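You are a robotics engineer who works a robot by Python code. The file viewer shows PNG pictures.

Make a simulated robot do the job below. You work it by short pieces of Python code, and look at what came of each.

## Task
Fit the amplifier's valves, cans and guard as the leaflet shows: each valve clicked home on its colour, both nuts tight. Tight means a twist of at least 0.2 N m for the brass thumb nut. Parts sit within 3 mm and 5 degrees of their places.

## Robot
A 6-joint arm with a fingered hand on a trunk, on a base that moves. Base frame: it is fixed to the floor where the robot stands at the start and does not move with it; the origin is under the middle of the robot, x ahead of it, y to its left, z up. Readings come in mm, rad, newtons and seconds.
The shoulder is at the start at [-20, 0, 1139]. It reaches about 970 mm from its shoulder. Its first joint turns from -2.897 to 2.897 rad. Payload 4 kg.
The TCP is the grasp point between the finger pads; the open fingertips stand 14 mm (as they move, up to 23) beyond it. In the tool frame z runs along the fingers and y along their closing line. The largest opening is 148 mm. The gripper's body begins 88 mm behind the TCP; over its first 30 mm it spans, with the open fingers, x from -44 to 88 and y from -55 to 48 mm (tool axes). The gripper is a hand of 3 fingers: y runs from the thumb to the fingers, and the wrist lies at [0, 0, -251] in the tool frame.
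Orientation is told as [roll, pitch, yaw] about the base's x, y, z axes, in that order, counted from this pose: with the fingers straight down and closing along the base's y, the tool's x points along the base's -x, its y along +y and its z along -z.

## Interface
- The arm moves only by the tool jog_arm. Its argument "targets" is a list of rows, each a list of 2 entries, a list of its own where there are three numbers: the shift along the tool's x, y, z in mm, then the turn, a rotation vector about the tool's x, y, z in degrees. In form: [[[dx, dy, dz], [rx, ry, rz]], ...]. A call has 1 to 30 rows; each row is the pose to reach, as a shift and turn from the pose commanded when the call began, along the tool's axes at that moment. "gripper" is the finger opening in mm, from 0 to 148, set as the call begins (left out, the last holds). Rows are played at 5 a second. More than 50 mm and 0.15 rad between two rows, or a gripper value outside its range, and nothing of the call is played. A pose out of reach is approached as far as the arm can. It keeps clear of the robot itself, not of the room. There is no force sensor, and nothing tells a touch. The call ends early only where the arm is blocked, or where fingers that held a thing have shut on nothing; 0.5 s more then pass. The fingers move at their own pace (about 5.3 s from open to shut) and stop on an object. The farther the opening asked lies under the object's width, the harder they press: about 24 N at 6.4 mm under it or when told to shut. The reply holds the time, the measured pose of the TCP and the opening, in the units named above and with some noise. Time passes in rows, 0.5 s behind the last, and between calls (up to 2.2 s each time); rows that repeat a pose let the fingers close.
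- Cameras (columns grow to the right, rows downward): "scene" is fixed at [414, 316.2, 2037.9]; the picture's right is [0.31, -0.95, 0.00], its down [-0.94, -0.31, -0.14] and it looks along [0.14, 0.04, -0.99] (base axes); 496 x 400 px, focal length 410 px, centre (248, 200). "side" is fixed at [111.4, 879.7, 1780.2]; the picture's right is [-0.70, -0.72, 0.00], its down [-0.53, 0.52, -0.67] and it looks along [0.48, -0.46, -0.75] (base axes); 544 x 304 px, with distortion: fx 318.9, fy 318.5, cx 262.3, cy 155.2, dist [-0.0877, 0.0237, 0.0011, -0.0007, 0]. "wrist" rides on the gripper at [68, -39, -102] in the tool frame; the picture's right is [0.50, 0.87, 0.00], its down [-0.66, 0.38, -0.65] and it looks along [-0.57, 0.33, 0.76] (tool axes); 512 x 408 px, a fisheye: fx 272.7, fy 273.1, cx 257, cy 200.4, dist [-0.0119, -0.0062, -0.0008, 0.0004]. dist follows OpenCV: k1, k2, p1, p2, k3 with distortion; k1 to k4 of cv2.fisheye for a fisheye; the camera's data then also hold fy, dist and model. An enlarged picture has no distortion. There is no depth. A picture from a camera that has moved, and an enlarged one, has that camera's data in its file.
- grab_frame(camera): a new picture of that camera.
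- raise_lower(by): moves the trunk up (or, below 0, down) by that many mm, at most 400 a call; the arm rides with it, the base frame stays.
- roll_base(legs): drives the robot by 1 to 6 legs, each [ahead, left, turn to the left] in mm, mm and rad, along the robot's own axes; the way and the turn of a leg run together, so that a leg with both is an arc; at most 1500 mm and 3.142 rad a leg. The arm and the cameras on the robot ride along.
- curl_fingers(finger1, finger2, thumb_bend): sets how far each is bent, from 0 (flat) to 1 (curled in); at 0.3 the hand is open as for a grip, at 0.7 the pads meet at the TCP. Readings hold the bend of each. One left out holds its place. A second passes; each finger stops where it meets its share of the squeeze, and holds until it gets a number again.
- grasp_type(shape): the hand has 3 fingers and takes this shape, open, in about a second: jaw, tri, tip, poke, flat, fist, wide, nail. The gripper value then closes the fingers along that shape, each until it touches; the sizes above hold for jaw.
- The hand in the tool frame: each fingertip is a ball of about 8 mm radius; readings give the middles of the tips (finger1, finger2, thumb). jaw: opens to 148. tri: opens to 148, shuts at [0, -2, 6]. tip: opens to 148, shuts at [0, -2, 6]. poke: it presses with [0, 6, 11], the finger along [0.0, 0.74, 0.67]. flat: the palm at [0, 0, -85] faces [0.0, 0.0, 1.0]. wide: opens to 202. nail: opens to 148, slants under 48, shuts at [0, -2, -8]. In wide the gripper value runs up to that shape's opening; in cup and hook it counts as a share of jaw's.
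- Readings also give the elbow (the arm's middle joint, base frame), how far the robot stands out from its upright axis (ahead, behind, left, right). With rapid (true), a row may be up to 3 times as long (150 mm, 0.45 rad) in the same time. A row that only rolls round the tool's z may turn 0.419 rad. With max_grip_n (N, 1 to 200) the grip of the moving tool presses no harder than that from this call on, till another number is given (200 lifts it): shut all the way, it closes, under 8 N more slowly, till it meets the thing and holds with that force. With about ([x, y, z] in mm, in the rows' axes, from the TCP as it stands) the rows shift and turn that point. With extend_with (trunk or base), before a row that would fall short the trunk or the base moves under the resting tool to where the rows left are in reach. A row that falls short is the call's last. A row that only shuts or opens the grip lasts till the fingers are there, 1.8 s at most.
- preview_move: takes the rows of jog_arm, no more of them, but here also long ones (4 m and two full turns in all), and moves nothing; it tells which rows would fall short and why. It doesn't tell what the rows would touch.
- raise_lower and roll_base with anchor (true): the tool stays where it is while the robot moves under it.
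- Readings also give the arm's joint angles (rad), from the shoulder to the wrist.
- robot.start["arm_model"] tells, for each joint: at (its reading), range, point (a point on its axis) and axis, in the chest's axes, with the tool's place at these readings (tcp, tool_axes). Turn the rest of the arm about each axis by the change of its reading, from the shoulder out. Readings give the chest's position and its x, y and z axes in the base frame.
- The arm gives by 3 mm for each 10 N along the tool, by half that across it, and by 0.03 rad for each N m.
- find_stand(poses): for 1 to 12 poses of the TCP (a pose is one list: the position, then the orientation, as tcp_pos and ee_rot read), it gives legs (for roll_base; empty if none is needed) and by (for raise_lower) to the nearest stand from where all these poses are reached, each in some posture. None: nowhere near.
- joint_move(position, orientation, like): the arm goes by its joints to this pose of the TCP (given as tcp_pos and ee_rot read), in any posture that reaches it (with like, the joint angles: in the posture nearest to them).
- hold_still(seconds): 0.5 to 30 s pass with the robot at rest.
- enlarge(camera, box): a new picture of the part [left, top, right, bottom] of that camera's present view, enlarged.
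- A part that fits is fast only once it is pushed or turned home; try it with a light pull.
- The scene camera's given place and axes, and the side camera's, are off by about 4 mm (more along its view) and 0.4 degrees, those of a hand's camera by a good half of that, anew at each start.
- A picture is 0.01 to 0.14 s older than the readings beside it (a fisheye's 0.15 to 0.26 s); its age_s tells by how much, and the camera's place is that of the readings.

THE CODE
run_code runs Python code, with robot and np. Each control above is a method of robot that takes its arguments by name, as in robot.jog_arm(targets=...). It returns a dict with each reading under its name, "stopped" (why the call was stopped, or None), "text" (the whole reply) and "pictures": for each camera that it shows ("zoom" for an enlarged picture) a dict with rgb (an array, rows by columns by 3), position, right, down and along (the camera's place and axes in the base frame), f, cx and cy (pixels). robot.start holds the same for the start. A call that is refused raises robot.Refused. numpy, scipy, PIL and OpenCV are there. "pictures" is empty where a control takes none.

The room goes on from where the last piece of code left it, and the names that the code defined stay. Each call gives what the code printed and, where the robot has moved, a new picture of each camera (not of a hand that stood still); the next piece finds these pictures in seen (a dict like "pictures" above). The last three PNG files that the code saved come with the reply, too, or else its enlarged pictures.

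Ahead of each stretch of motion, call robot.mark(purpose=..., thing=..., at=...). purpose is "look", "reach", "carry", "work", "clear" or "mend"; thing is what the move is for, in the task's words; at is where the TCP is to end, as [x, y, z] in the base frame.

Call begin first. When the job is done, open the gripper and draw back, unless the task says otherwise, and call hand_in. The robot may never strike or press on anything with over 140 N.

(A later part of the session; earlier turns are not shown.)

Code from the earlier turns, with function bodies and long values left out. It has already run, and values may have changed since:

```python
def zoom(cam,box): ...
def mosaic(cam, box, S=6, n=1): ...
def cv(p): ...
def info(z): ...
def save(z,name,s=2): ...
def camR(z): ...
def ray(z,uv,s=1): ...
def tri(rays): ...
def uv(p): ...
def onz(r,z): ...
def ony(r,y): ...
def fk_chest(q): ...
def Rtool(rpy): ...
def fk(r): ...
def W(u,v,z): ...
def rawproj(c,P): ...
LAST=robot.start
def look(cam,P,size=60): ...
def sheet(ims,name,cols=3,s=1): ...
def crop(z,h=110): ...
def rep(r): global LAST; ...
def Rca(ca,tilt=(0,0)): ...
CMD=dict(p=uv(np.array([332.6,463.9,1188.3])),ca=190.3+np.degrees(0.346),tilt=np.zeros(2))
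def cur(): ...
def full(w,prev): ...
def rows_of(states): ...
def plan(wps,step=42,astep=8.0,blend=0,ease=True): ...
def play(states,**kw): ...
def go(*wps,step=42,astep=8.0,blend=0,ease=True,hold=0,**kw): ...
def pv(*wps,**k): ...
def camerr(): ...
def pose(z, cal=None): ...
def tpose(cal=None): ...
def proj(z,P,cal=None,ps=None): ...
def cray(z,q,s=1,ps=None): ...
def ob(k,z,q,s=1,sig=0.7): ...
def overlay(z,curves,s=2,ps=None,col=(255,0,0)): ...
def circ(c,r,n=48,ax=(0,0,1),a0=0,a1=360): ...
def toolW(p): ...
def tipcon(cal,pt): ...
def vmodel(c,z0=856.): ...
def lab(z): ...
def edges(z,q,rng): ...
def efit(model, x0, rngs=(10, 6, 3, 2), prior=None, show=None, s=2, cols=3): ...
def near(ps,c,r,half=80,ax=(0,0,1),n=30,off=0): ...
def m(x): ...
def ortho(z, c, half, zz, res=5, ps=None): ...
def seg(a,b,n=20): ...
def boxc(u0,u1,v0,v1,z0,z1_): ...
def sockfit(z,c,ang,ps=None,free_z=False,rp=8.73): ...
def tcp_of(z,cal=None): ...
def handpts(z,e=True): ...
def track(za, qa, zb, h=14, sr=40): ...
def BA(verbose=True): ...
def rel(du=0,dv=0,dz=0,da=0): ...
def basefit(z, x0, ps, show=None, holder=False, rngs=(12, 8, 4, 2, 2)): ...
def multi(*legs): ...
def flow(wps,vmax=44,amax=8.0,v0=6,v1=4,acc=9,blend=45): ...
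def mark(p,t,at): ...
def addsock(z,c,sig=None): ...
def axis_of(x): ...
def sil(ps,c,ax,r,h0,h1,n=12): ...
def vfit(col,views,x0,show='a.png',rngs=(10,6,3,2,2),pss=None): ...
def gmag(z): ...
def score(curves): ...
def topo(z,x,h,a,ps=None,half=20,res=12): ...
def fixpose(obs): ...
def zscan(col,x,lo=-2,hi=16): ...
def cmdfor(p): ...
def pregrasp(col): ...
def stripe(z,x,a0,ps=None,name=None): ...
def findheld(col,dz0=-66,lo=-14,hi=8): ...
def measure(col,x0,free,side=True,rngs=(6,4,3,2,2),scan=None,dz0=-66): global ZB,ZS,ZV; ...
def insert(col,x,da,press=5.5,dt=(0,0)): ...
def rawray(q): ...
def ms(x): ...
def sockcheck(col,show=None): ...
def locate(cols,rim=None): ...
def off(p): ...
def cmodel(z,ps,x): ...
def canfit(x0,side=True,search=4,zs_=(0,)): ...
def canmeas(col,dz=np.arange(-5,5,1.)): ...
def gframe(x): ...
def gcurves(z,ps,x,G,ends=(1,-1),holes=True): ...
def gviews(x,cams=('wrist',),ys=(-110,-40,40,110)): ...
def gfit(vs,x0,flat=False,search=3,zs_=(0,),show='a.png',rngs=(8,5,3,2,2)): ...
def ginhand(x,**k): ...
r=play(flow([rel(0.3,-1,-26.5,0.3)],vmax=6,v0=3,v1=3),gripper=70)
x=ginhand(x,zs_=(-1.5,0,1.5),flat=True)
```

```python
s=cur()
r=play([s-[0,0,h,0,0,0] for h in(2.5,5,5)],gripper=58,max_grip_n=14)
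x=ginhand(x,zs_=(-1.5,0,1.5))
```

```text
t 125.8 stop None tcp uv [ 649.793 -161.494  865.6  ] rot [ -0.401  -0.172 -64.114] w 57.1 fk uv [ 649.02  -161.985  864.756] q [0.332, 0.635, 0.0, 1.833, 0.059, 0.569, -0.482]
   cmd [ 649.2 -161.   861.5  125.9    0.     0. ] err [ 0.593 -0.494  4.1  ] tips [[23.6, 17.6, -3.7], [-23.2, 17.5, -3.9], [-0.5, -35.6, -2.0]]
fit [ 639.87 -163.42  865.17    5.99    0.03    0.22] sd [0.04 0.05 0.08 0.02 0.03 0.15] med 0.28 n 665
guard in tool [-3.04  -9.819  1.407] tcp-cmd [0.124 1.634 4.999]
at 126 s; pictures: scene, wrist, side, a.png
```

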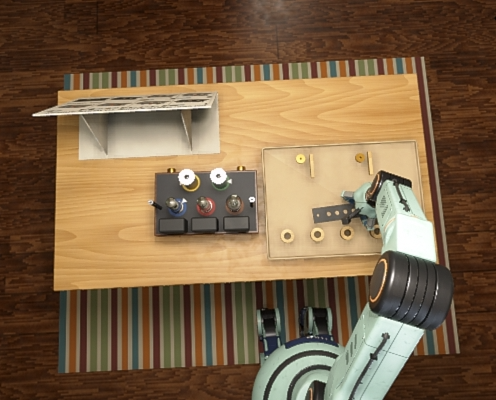

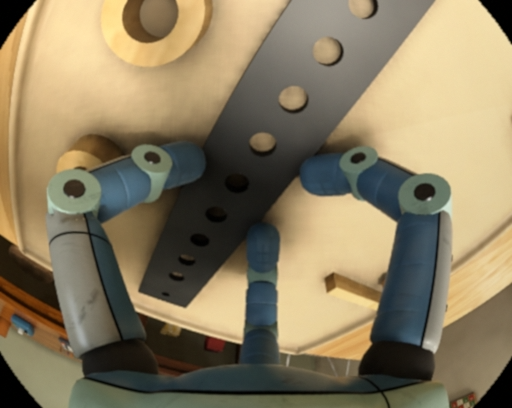

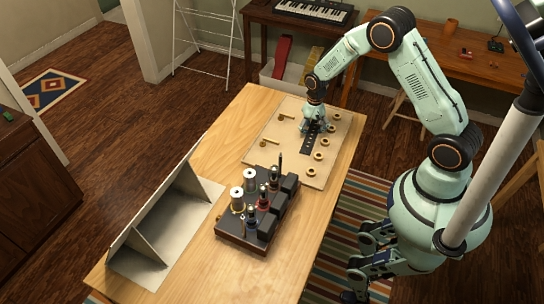

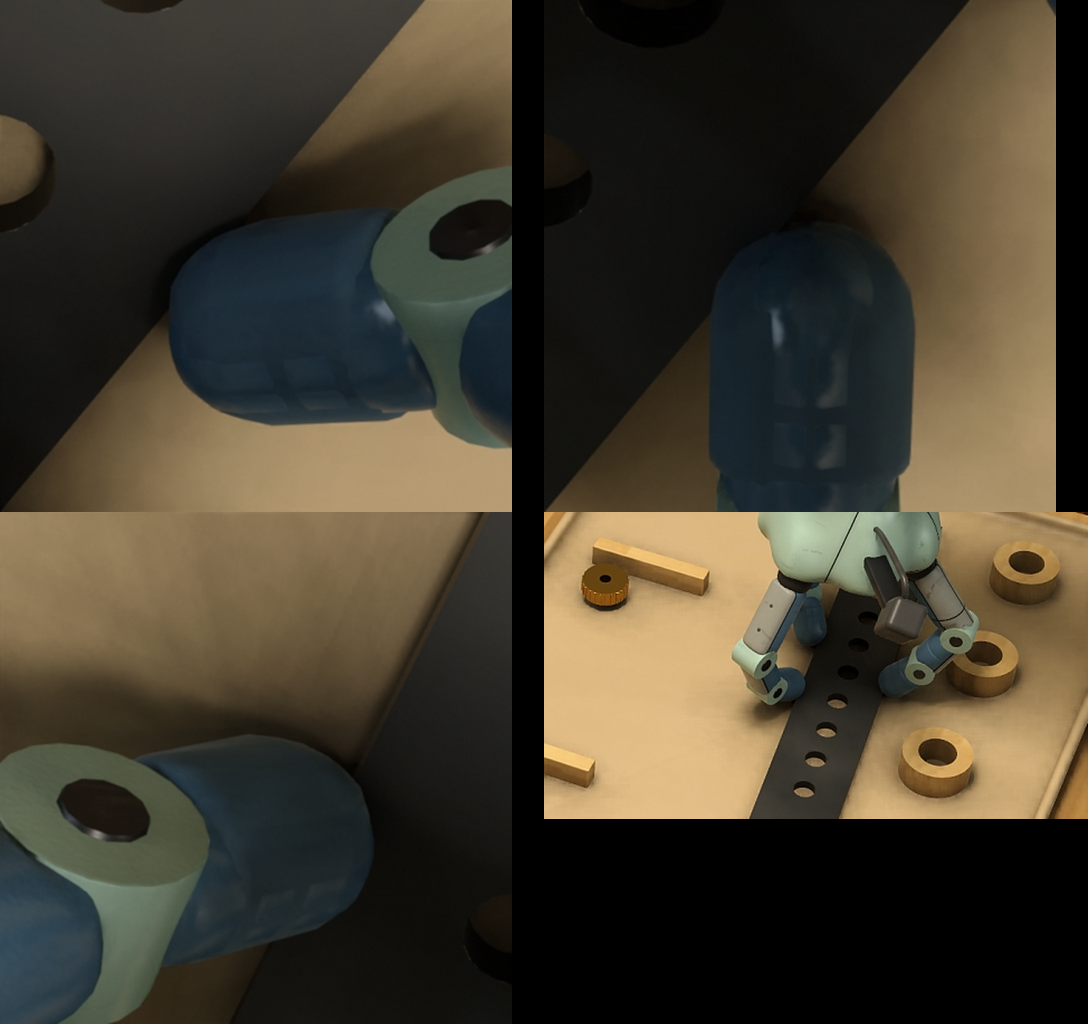

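```python
mark('carry','guard',(664,283,1024))
r=go(rel(0,0,10),step=3,ease=False)
x=ginhand(x,zs_=np.arange(-1.5,8,1))
```

```text
t 126.9 stop None tcp uv [ 649.976 -160.391  872.6  ] rot [  0.     -0.229 -64.114] w 57.8 fk uv [ 651.618 -162.212  872.756] q [0.332, 0.62, 0.0, 1.836, 0.065, 0.574, -0.487]
   cmd [ 649.2 -161.   871.5  125.9    0.     0. ] err [0.776 0.609 1.1  ] tips [[32.2, 17.6, -2.2], [-32.4, 18.0, -1.5], [-0.3, -36.7, -2.6]]
fit [ 639.74 -164.44  866.6     5.94   -0.09    0.12] sd [0.04 0.06 0.1  0.02 0.04 0.16] med 0.29 n 651
guard in tool [-3.109 -9.745  6.187] tcp-cmd [-0.082  0.696  1.263]
at 127 s; pictures: scene, wrist, side, a.png
```

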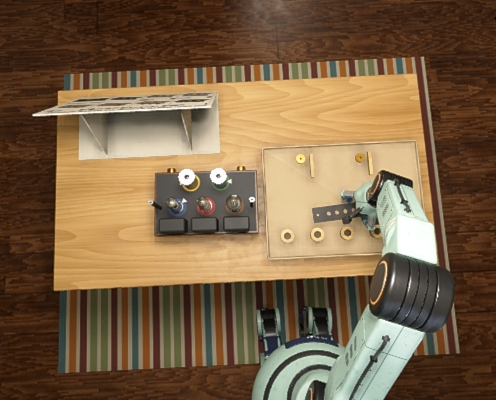

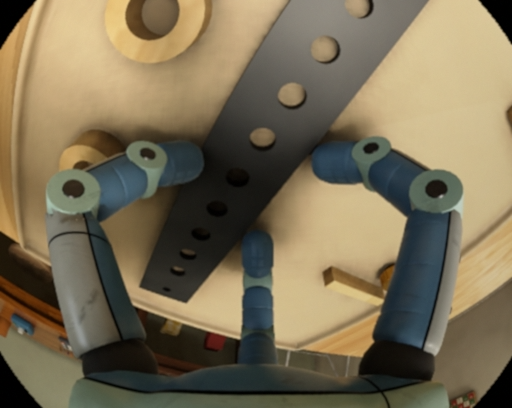

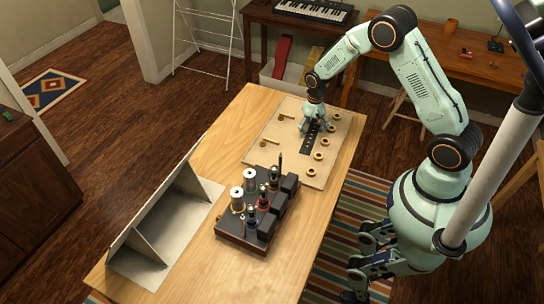

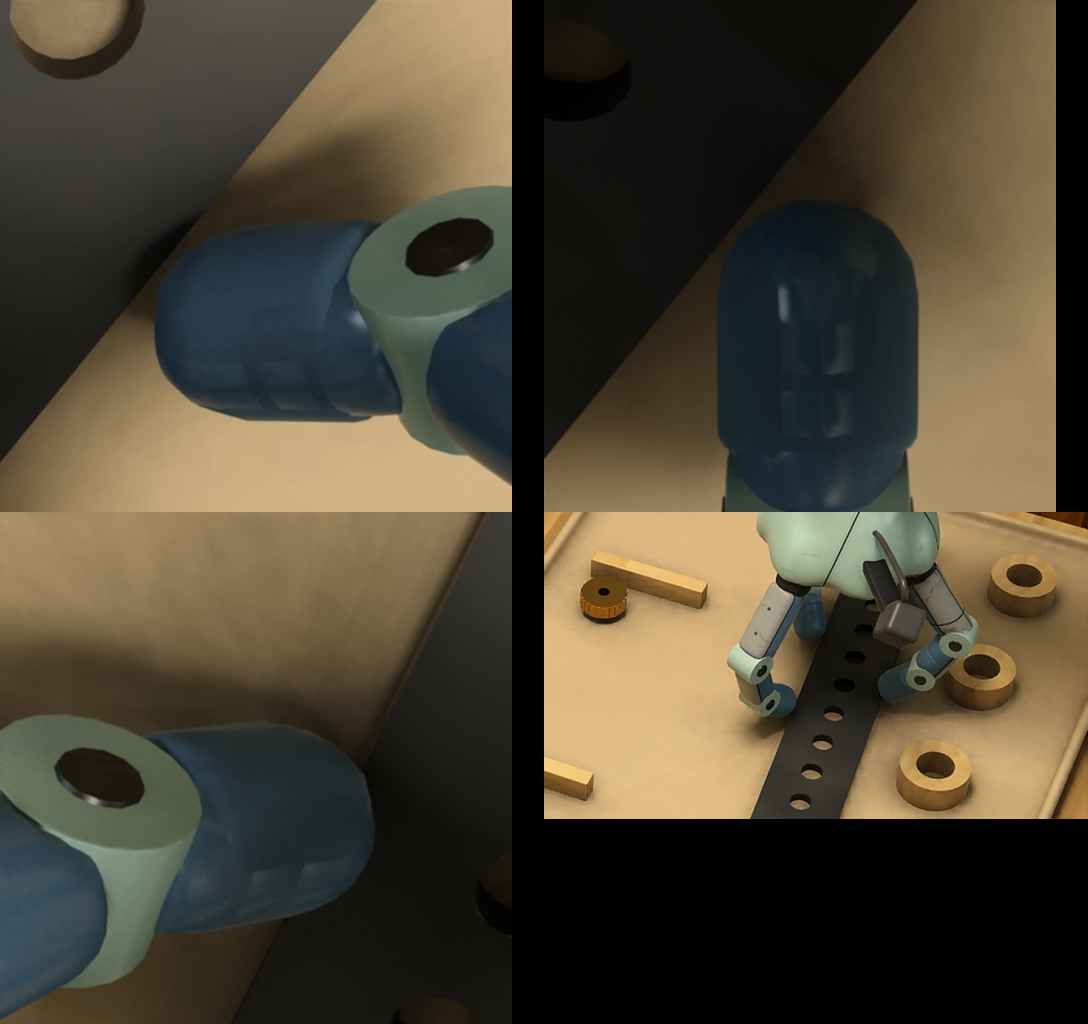

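```python
mark('mend','guard',rel(0,0,0))
r=go(rel(0,0,14),step=9,gripper=77)
r=rep(robot.grasp_type(shape='jaw'))
r=play([cur()],gripper=74,max_grip_n=10)
print(r['width'])
r=play(flow([rel(-0.6,0,-19.5)],vmax=5,v0=2,v1=3,acc=2))
x=ginhand(x-[0,0,1,0,0,0],zs_=(-1.5,0,1.5),flat=True)
```

```text
t 128.0 stop None tcp uv [ 650.896 -161.677  885.5  ] rot [  0.     -0.229 -64.114] w 77.0 fk uv [ 651.    -161.908  886.361] q [0.333, 0.592, 0.0, 1.838, 0.063, 0.602, -0.485]
   cmd [ 649.2 -161.   885.5  125.9    0.     0. ] err [ 1.696 -0.677  0.   ] tips [[40.1, 23.0, 6.0], [-40.0, 22.8, 6.2], [-0.3, -46.7, 5.6]]
t 128.9 stop None tcp uv [ 650.99  -161.711  885.4  ] rot [  0.     -0.229 -64.114] w 139.4 fk uv [ 651.979 -162.222  886.814] q [0.333, 0.592, 0.0, 1.836, 0.063, 0.602, -0.485]
t 130.9 stop None tcp uv [ 650.99  -161.711  885.3  ] rot [  0.     -0.229 -64.114] w 71.4 fk uv [ 651.979 -162.222  886.814] q [0.333, 0.592, 0.0, 1.836, 0.063, 0.602, -0.485]
   cmd [ 649.2 -161.   885.5  125.9    0.     0. ] err [ 1.79  -0.711 -0.2  ] tips [[35.6, 20.5, 4.7], [-35.9, 21.0, 5.0], [-0.1, -44.1, 5.9]]
71.4
t 132.4 stop None tcp uv [ 649.921 -161.434  871.6  ] rot [  0.286  -0.115 -64.343] w 74.1 fk uv [ 649.194 -161.622  873.468] q [0.335, 0.618, 0.0, 1.84, 0.073, 0.569, -0.496]
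   cmd [ 648.6 -161.   866.   125.9    0.     0. ] err [ 1.321 -0.434  5.6  ] tips [[39.3, 22.2, 4.9], [-39.3, 22.6, 5.1], [-0.2, -44.7, 6.2]]
fit [ 639.47 -163.55  866.41    6.01    0.09    0.14] sd [0.03 0.04 0.06 0.02 0.03 0.05] med 0.21 n 676
guard in tool [-2.817 -9.39   7.871] tcp-cmd [-0.126  1.241  8.316]
at 132 s; pictures: scene, wrist, side, a.png
```

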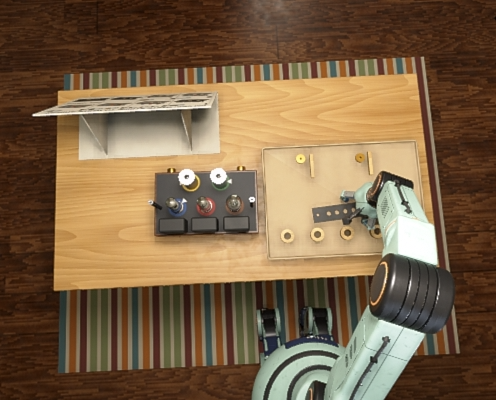

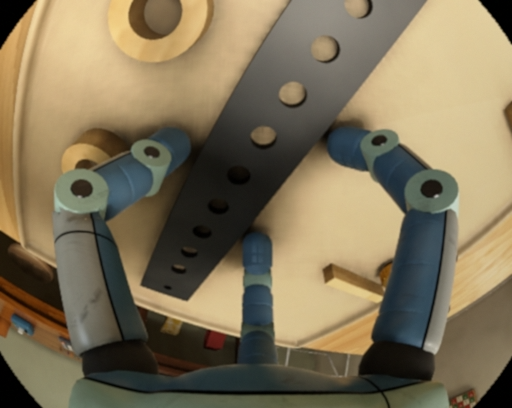

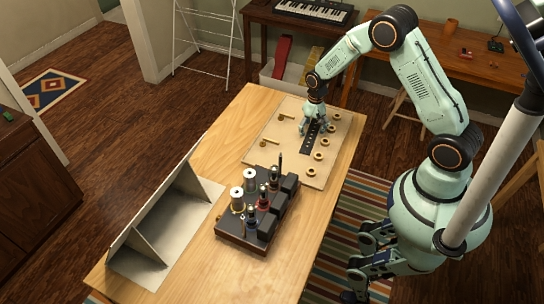

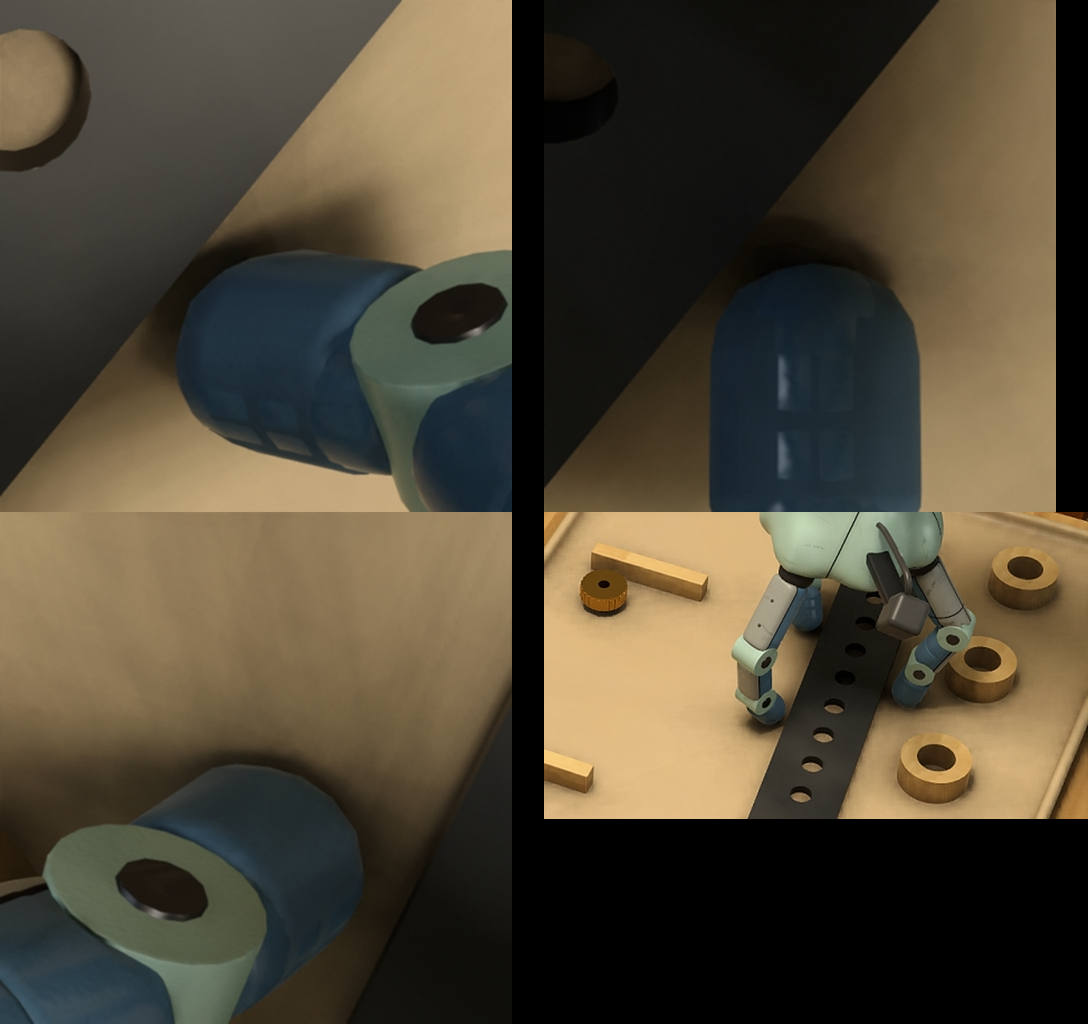

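```python
mark('reach','guard',cur())
r=rep(robot.curl_fingers(thumb_bend=0.6));print(r['bend'],r['fingertips'])
x=ginhand(x+[4,0,0,0,0,0],zs_=(-1.5,0,1.5),search=4.5)
```

```text
t 133.3 stop None tcp uv [ 648.568 -162.543  873.4  ] rot [  0.     -0.172 -64.286] w 61.9 fk uv [ 648.562 -161.737  873.684] q [0.333, 0.618, 0.0, 1.838, 0.063, 0.574, -0.487]
[0.5, 0.5, 0.52] [[38.4, 23.0, 6.1], [-39.3, 23.6, 4.9], [0.3, -42.9, 7.0]]
fit [ 640.76 -164.54  864.3     6.02    0.      0.18] sd [0.03 0.04 0.07 0.02 0.03 0.14] med 0.22 n 676
guard in tool [-2.8   -8.365  8.594] tcp-cmd [0.187 0.155 6.88 ]
at 133 s; pictures: scene, wrist, side, a.png
```

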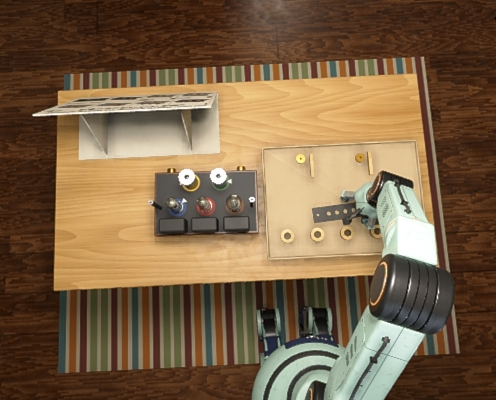

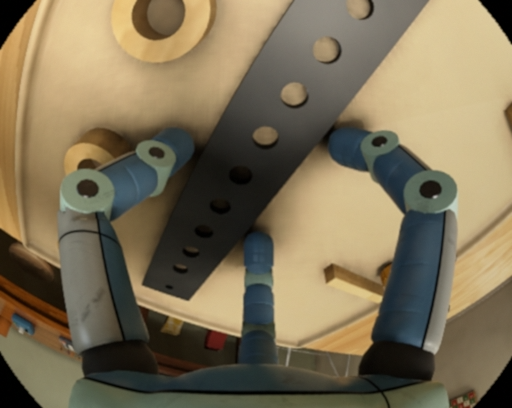

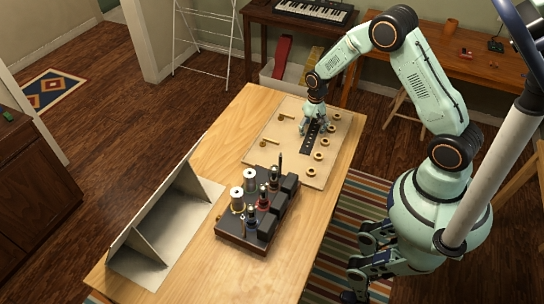

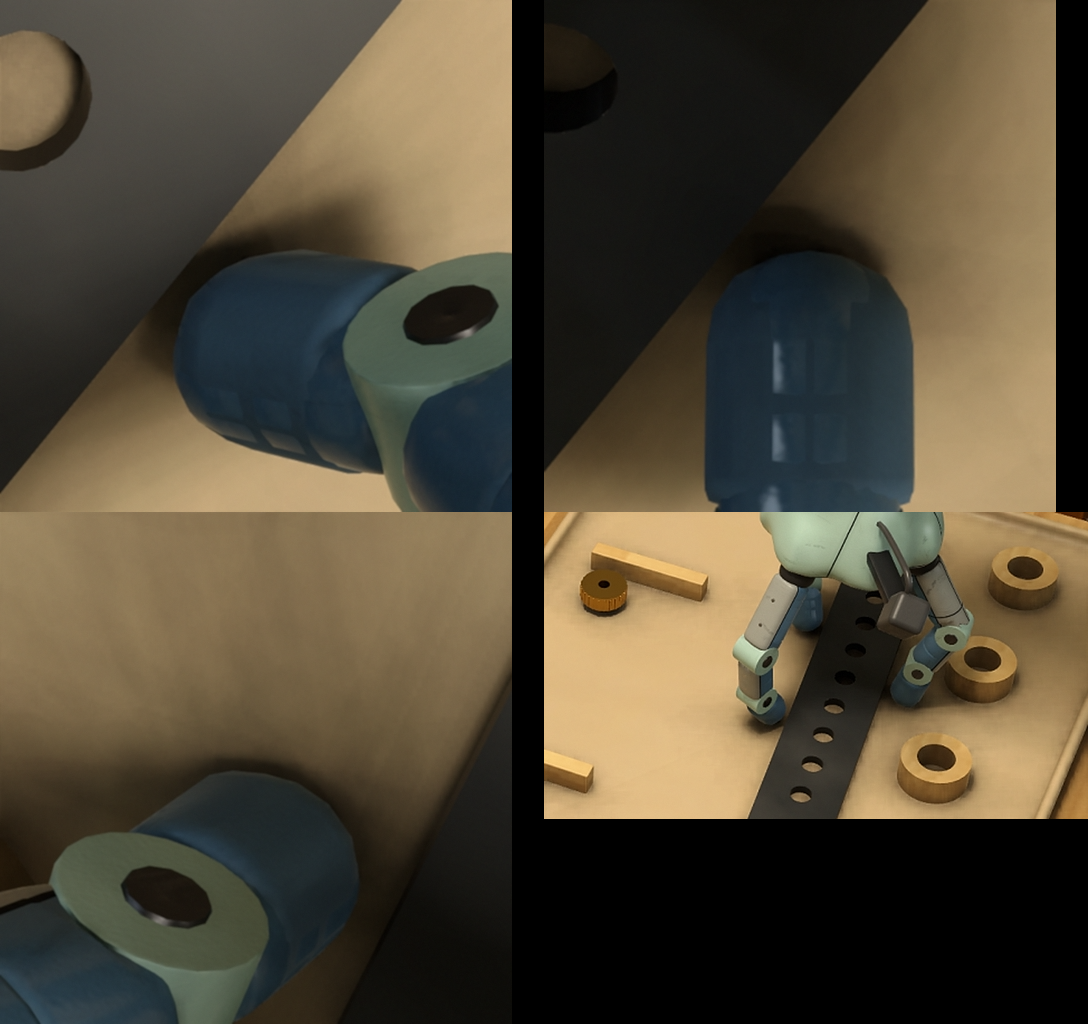

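```python
s=cur();e=s+[0.3,0,1.5,0,0,2.0]
r=play([(s+e)/2,e,e,e]);print(r['bend'])
x=ginhand(x+[2,0,0,0,0,0],zs_=(-1.5,0,1.5),search=4.5)
```

```text
t 134.2 stop None tcp uv [ 650.237 -161.441  873.   ] rot [ -1.146   0.057 -64.286] w 57.5 fk uv [ 649.749 -162.683  874.151] q [0.332, 0.627, 0.0, 1.815, 0.052, 0.607, -0.475]
   cmd [ 648.9 -161.   867.5  125.9    0.     2. ] err [ 1.337 -0.441  5.5  ] tips [[38.6, 22.5, 5.6], [-37.7, 21.4, 5.9], [0.0, -39.5, 6.7]]
[0.5, 0.5, 0.54]
fit [ 640.88 -164.52  864.87    5.99   -0.06    0.41] sd [0.04 0.05 0.09 0.02 0.04 0.16] med 0.3 n 663
guard in tool [-2.53  -9.667  9.202] tcp-cmd [1.513 0.051 6.361]
at 134 s; pictures: scene, wrist, side, a.png
```

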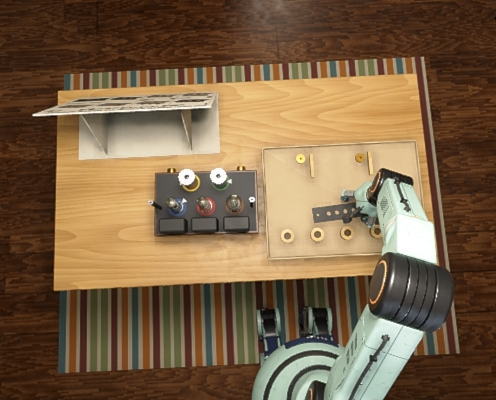

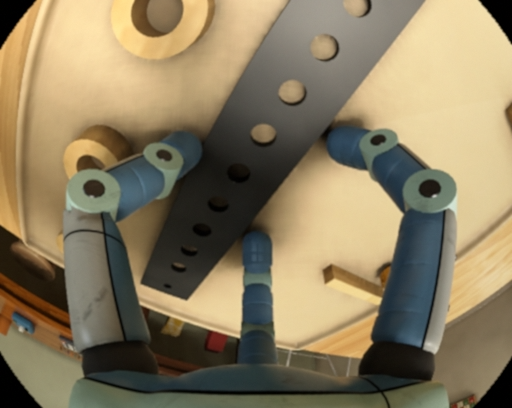

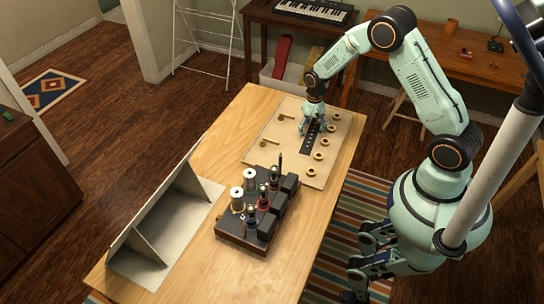

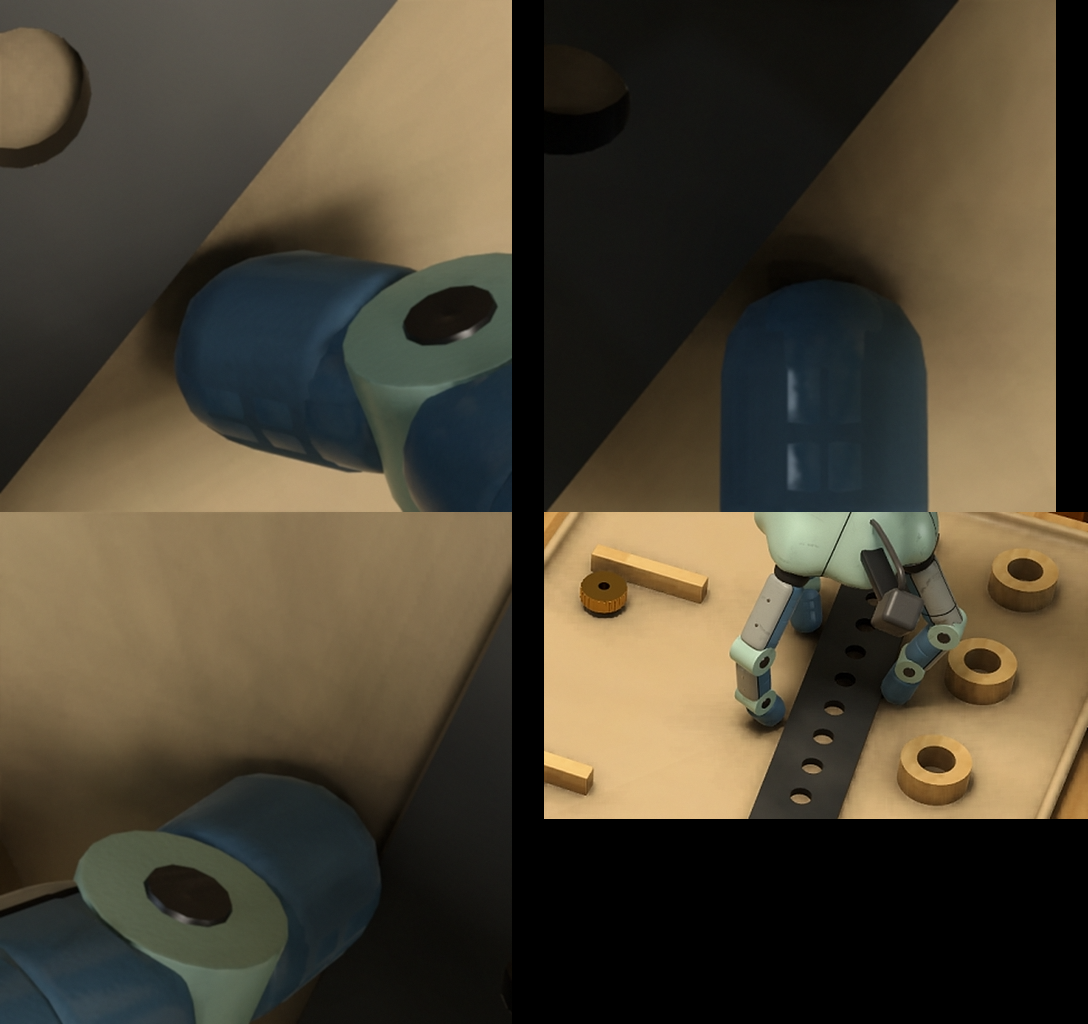

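```python
s=cur();e=s+[-0.5,0,2.5,0,0,1.0]
r=play([(s+e)/2,e,e,e]);print(r['bend'])
x=ginhand(x+[2,0,0,0,0,0],zs_=(-1.5,0,1.5),search=4.5)
```

```text
t 135.1 stop None tcp uv [ 650.203 -161.535  873.5  ] rot [ -2.063  -0.057 -64.286] w 57.7 fk uv [ 649.047 -162.148  874.247] q [0.328, 0.632, 0.0, 1.803, 0.038, 0.63, -0.457]
   cmd [ 648.4 -161.   870.   125.9    0.     3. ] err [ 1.803 -0.535  3.5  ] tips [[39.8, 22.4, 6.3], [-37.7, 21.4, 5.9], [0.0, -39.5, 6.7]]
[0.5, 0.5, 0.54]
fit [ 640.27 -164.95  864.97    5.96   -0.05    0.21] sd [0.03 0.05 0.09 0.02 0.03 0.17] med 0.3 n 654
guard in tool [-2.603 -9.167 10.17 ] tcp-cmd [ 1.087 -0.371  4.796]
at 135 s; pictures: scene, wrist, side, a.png
```

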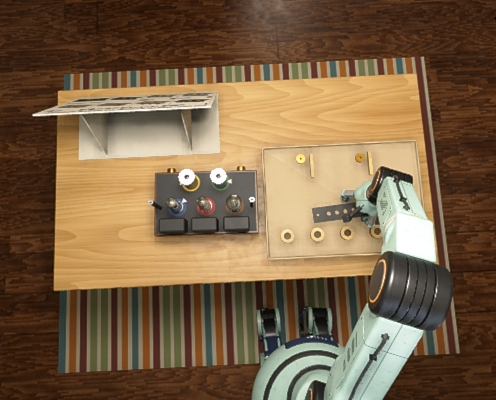

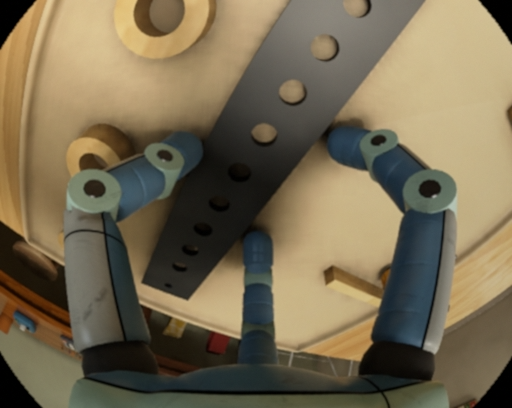

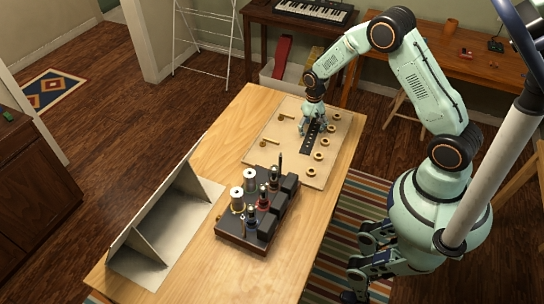

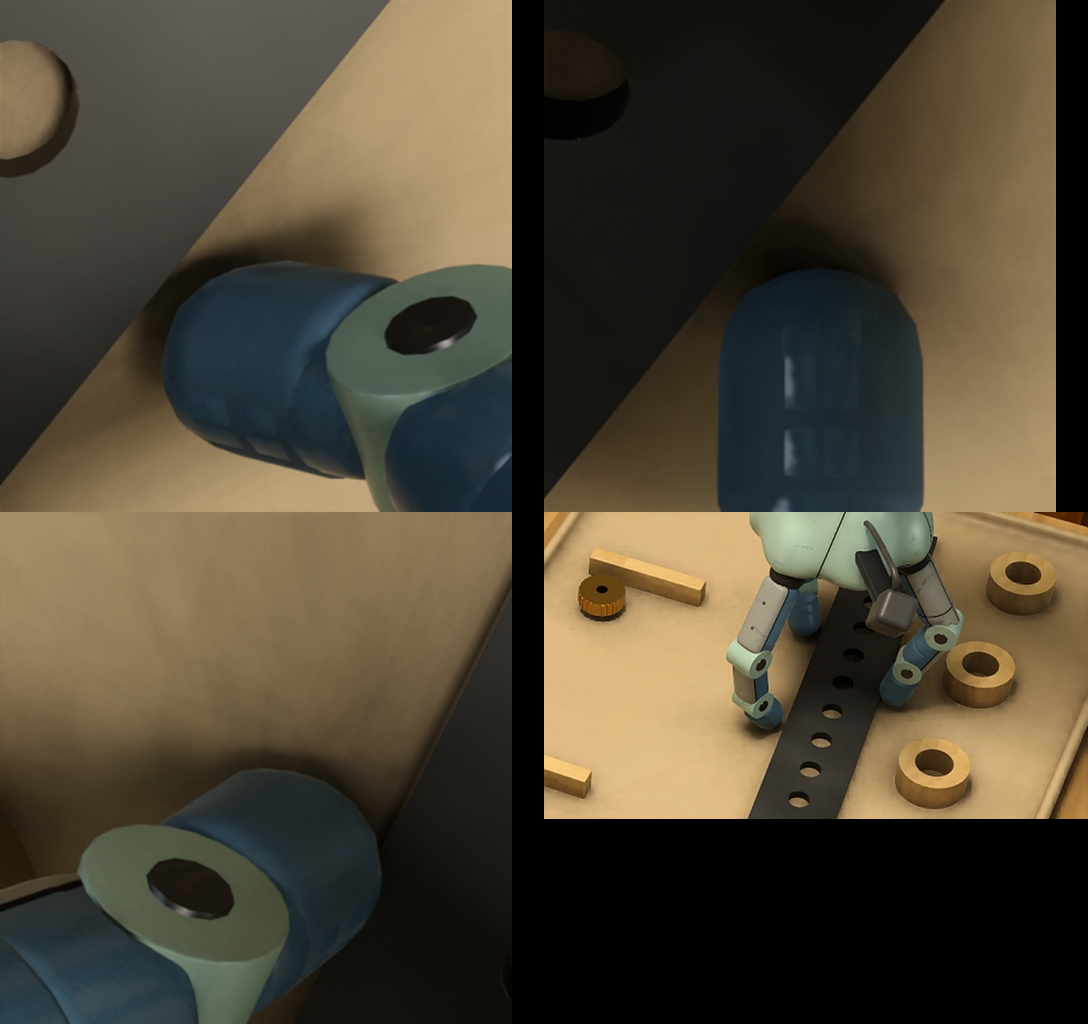

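```python
r=rep(robot.curl_fingers(thumb_bend=0.64));print(r['bend'],r['fingertips'],uv(np.array(r['tcp_pos']))-CMD['p'])
x=ginhand(x+[3,0,0,0,0,0],zs_=(-1.5,0,1.5),search=4.5)
```

```text
t 136.4 stop None tcp uv [ 648.864 -162.012  874.9  ] rot [ -2.521   0.057 -64.229] w 47.3 fk uv [ 648.499 -162.012  875.571] q [0.326, 0.632, 0.0, 1.798, 0.031, 0.641, -0.454]
[0.49, 0.5, 0.62] [[38.7, 23.4, 6.0], [-37.5, 24.3, 5.9], [0.4, -23.9, 6.4]] [ 0.464 -1.012  4.9  ]
fit [ 644.78 -164.38  865.37    5.93   -0.08    0.31] sd [0.04 0.05 0.09 0.02 0.04 0.15] med 0.2 n 637
guard in tool [-2.448 -3.215 10.173] tcp-cmd [-0.229 -0.555  5.383]
at 136 s; pictures: scene, wrist, side, a.png
```

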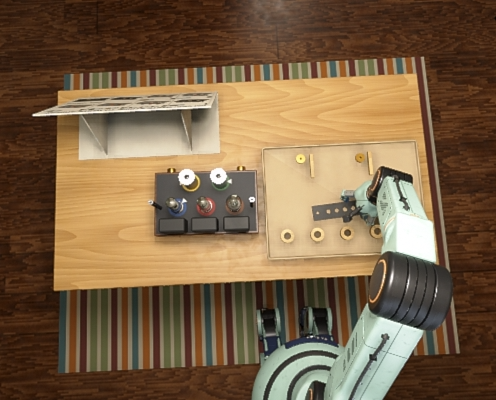

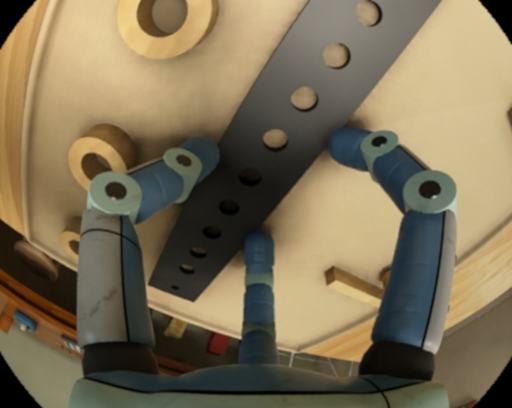

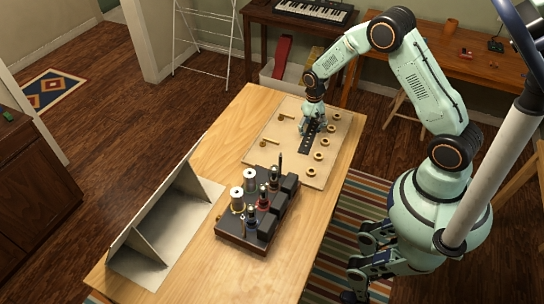

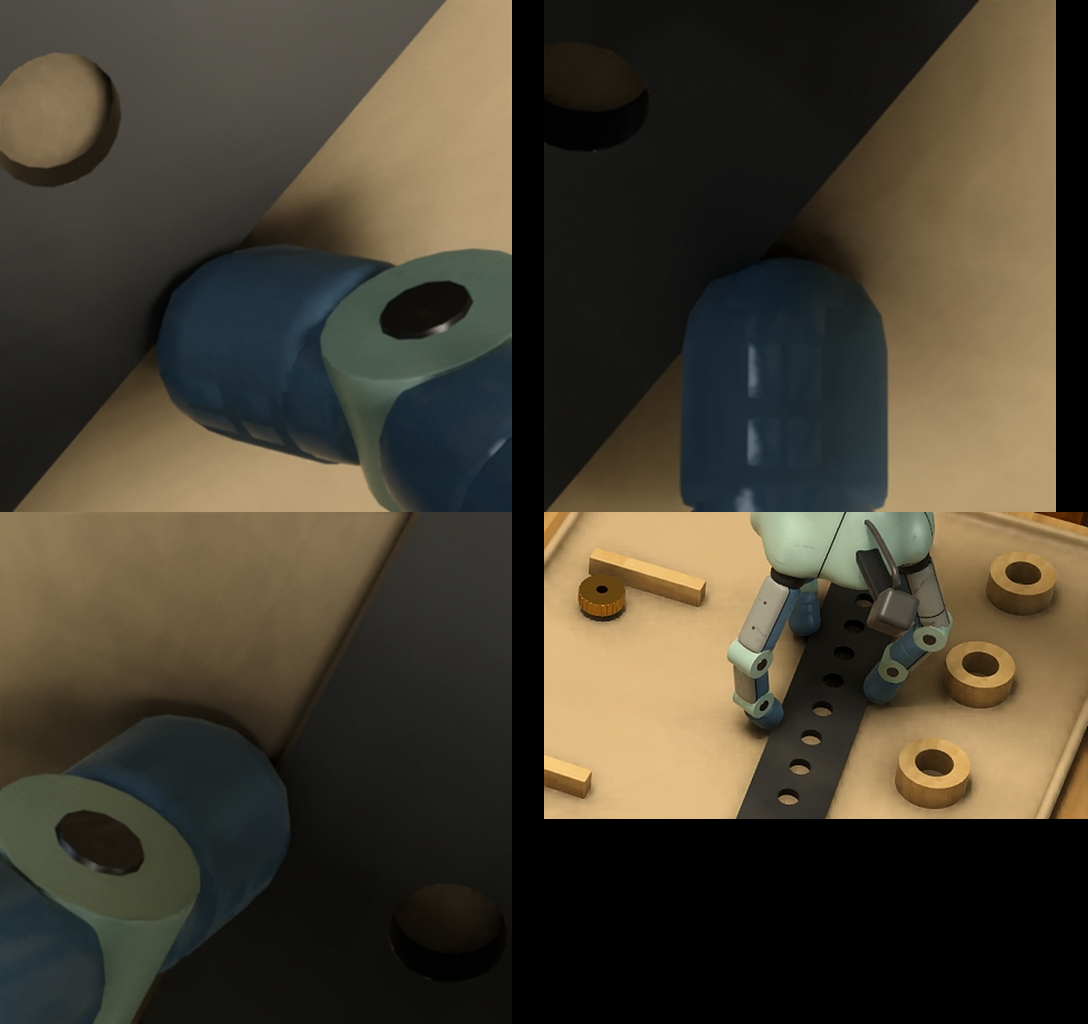

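```python
mark('mend','guard',cur())
r=rep(robot.curl_fingers(thumb_bend=0.555));print(r['bend'],r['fingertips'],uv(np.array(r['tcp_pos']))-CMD['p'])
s=cur();e=s.copy();e[2]=861;e[5]=0.5
r=play([s+(e-s)*k for k in(.33,.66,1,1)]);print(r['bend'])
x=ginhand(x-[2,0,0,0,0,0],zs_=(-1.5,0,1.5),search=4.5)
```

```text
t 137.3 stop None tcp uv [ 650.095 -162.134  874.5  ] rot [ -2.177   0.    -64.286] w 56.8 fk uv [ 649.809 -162.409  875.158] q [0.328, 0.632, 0.0, 1.799, 0.038, 0.635, -0.459]
[0.5, 0.5, 0.54] [[39.1, 22.8, 6.5], [-37.9, 22.0, 6.4], [0.4, -37.5, 6.0]] [ 1.695 -1.134  4.5  ]
t 138.4 stop None tcp uv [ 649.699 -161.461  874.   ] rot [  0.229  -0.172 -64.286] w 55.6 fk uv [ 650.451 -161.909  872.995] q [0.335, 0.62, 0.0, 1.836, 0.073, 0.572, -0.496]
   cmd [ 648.4 -161.   861.   125.9    0.     0.5] err [ 1.299 -0.461 13.   ] tips [[39.1, 22.8, 6.5], [-38.7, 21.6, 6.1], [0.4, -37.5, 6.0]]
[0.5, 0.5, 0.54]
fit [ 645.01 -163.86  864.43    5.85    0.14    0.39] sd [0.03 0.04 0.06 0.02 0.03 0.14] med 0.29 n 674
guard in tool [-2.916 -4.918  8.041] tcp-cmd [ 1.152  0.556 11.494]
at 138 s; pictures: scene, wrist, side, a.png
```

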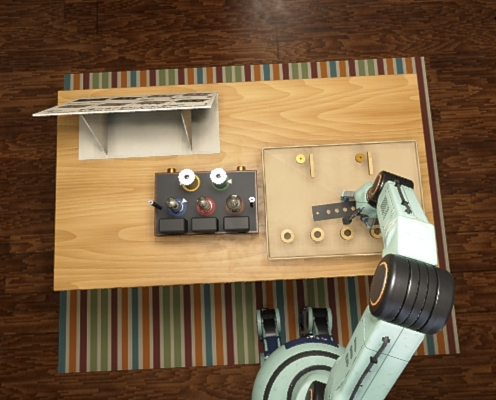

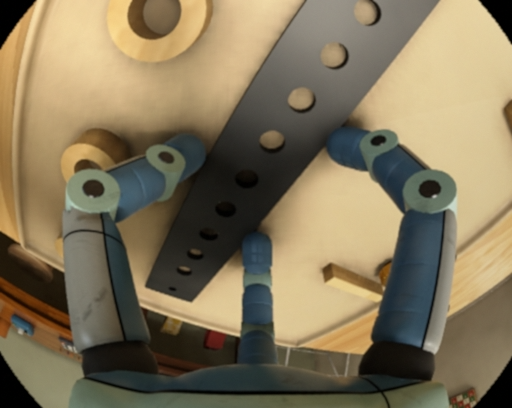

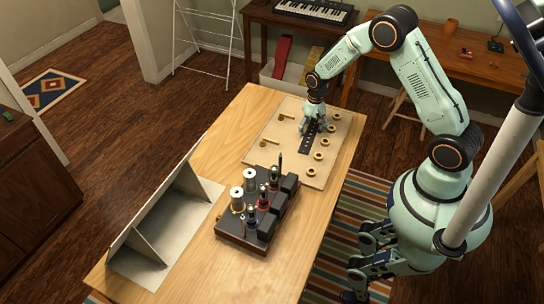

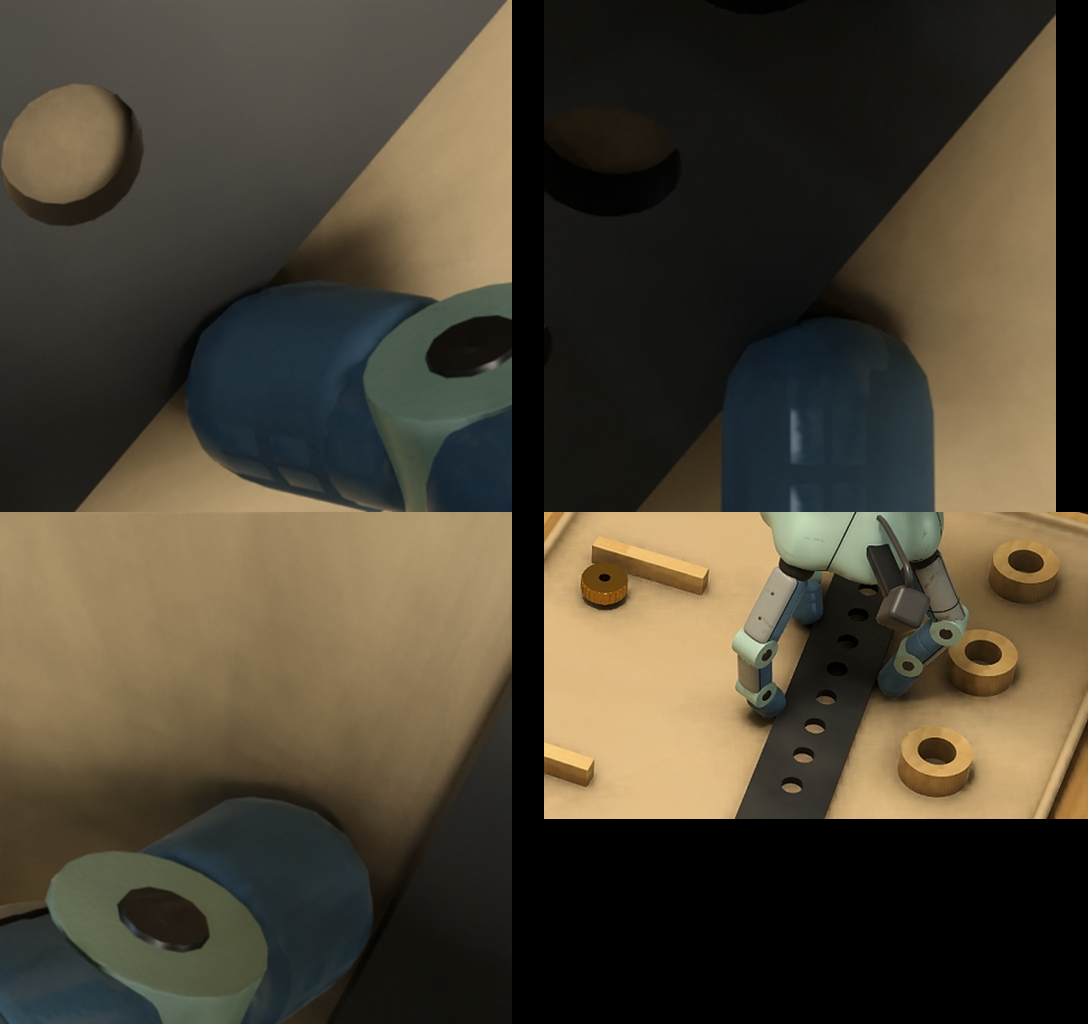

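```python
r=rep(robot.curl_fingers(thumb_bend=0.59));print(r['bend'],r['fingertips'],uv(np.array(r['tcp_pos']))-CMD['p'])
x=ginhand(x,zs_=(-1.5,0,1.5),search=3)
```

```text
t 139.3 stop None tcp uv [ 649.396 -162.308  873.3  ] rot [ -0.344  -0.172 -64.229] w 55.5 fk uv [ 649.963 -161.823  874.009] q [0.333, 0.621, 0.0, 1.829, 0.063, 0.586, -0.485]
[0.5, 0.5, 0.56] [[39.1, 22.8, 6.5], [-39.2, 23.5, 5.8], [0.0, -34.6, 6.8]] [ 0.996 -1.308 12.3  ]
fit [ 645.78 -163.2   864.81    5.89    0.03    0.04] sd [0.03 0.04 0.06 0.02 0.03 0.13] med 0.21 n 668
guard in tool [-2.864 -3.948  8.699] tcp-cmd [ 1.035  1.076 12.491]
at 139 s; pictures: scene, wrist, side, a.png
```

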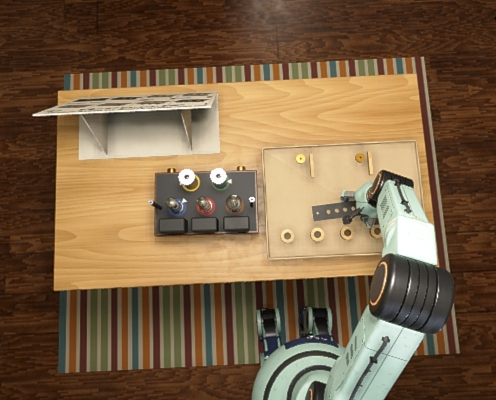

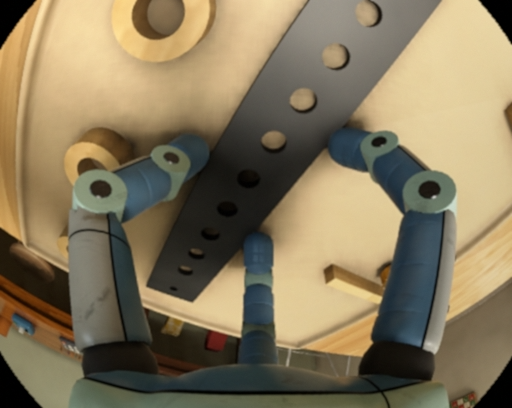

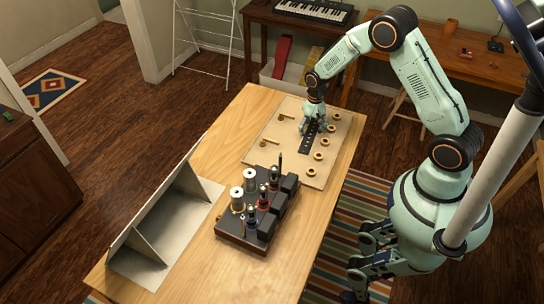

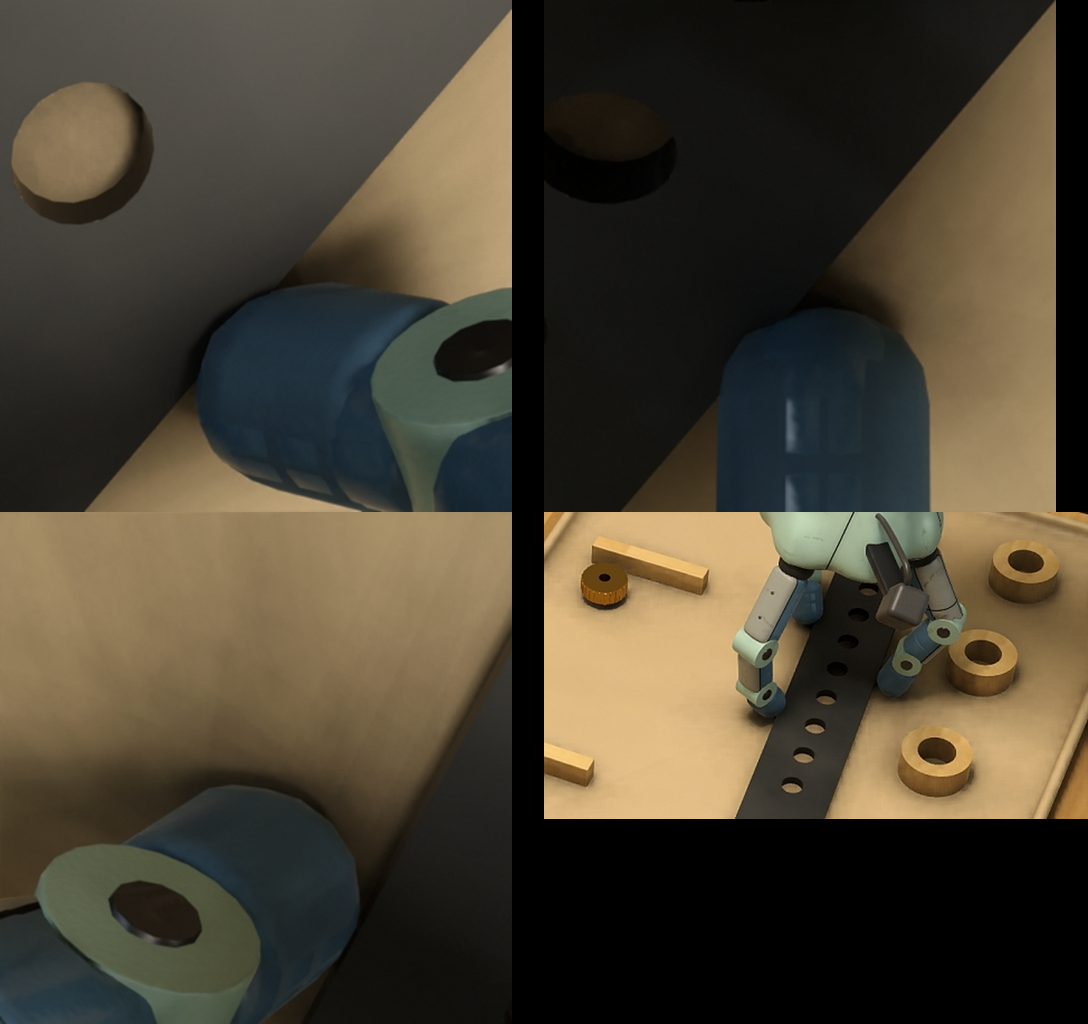

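```python
s=cur();e=s+[0,0,9.5,0,0,0]
r=play([s+(e-s)*k for k in(.4,.75,1,1)]);print(r['bend'])
x=ginhand(x,zs_=(-1.5,0,1.5),search=3)
```

```text
t 140.3 stop None tcp uv [ 648.96  -160.559  873.5  ] rot [ -0.344  -0.057 -64.229] w 53.3 fk uv [ 649.536 -161.027  873.574] q [0.332, 0.616, 0.0, 1.834, 0.065, 0.583, -0.485]
   cmd [ 648.4 -161.   870.5  125.9    0.     0.5] err [0.56  0.441 3.   ] tips [[38.3, 22.6, 6.7], [-39.2, 23.5, 5.8], [-0.2, -33.4, 7.2]]
[0.5, 0.5, 0.57]
fit [ 644.63 -163.65  863.89    5.76   -0.03    0.18] sd [0.03 0.04 0.06 0.02 0.03 0.14] med 0.2 n 655
guard in tool [-2.873 -4.795  9.141] tcp-cmd [0.735 0.721 2.51 ]
at 140 s; pictures: scene, wrist, side, a.png
```

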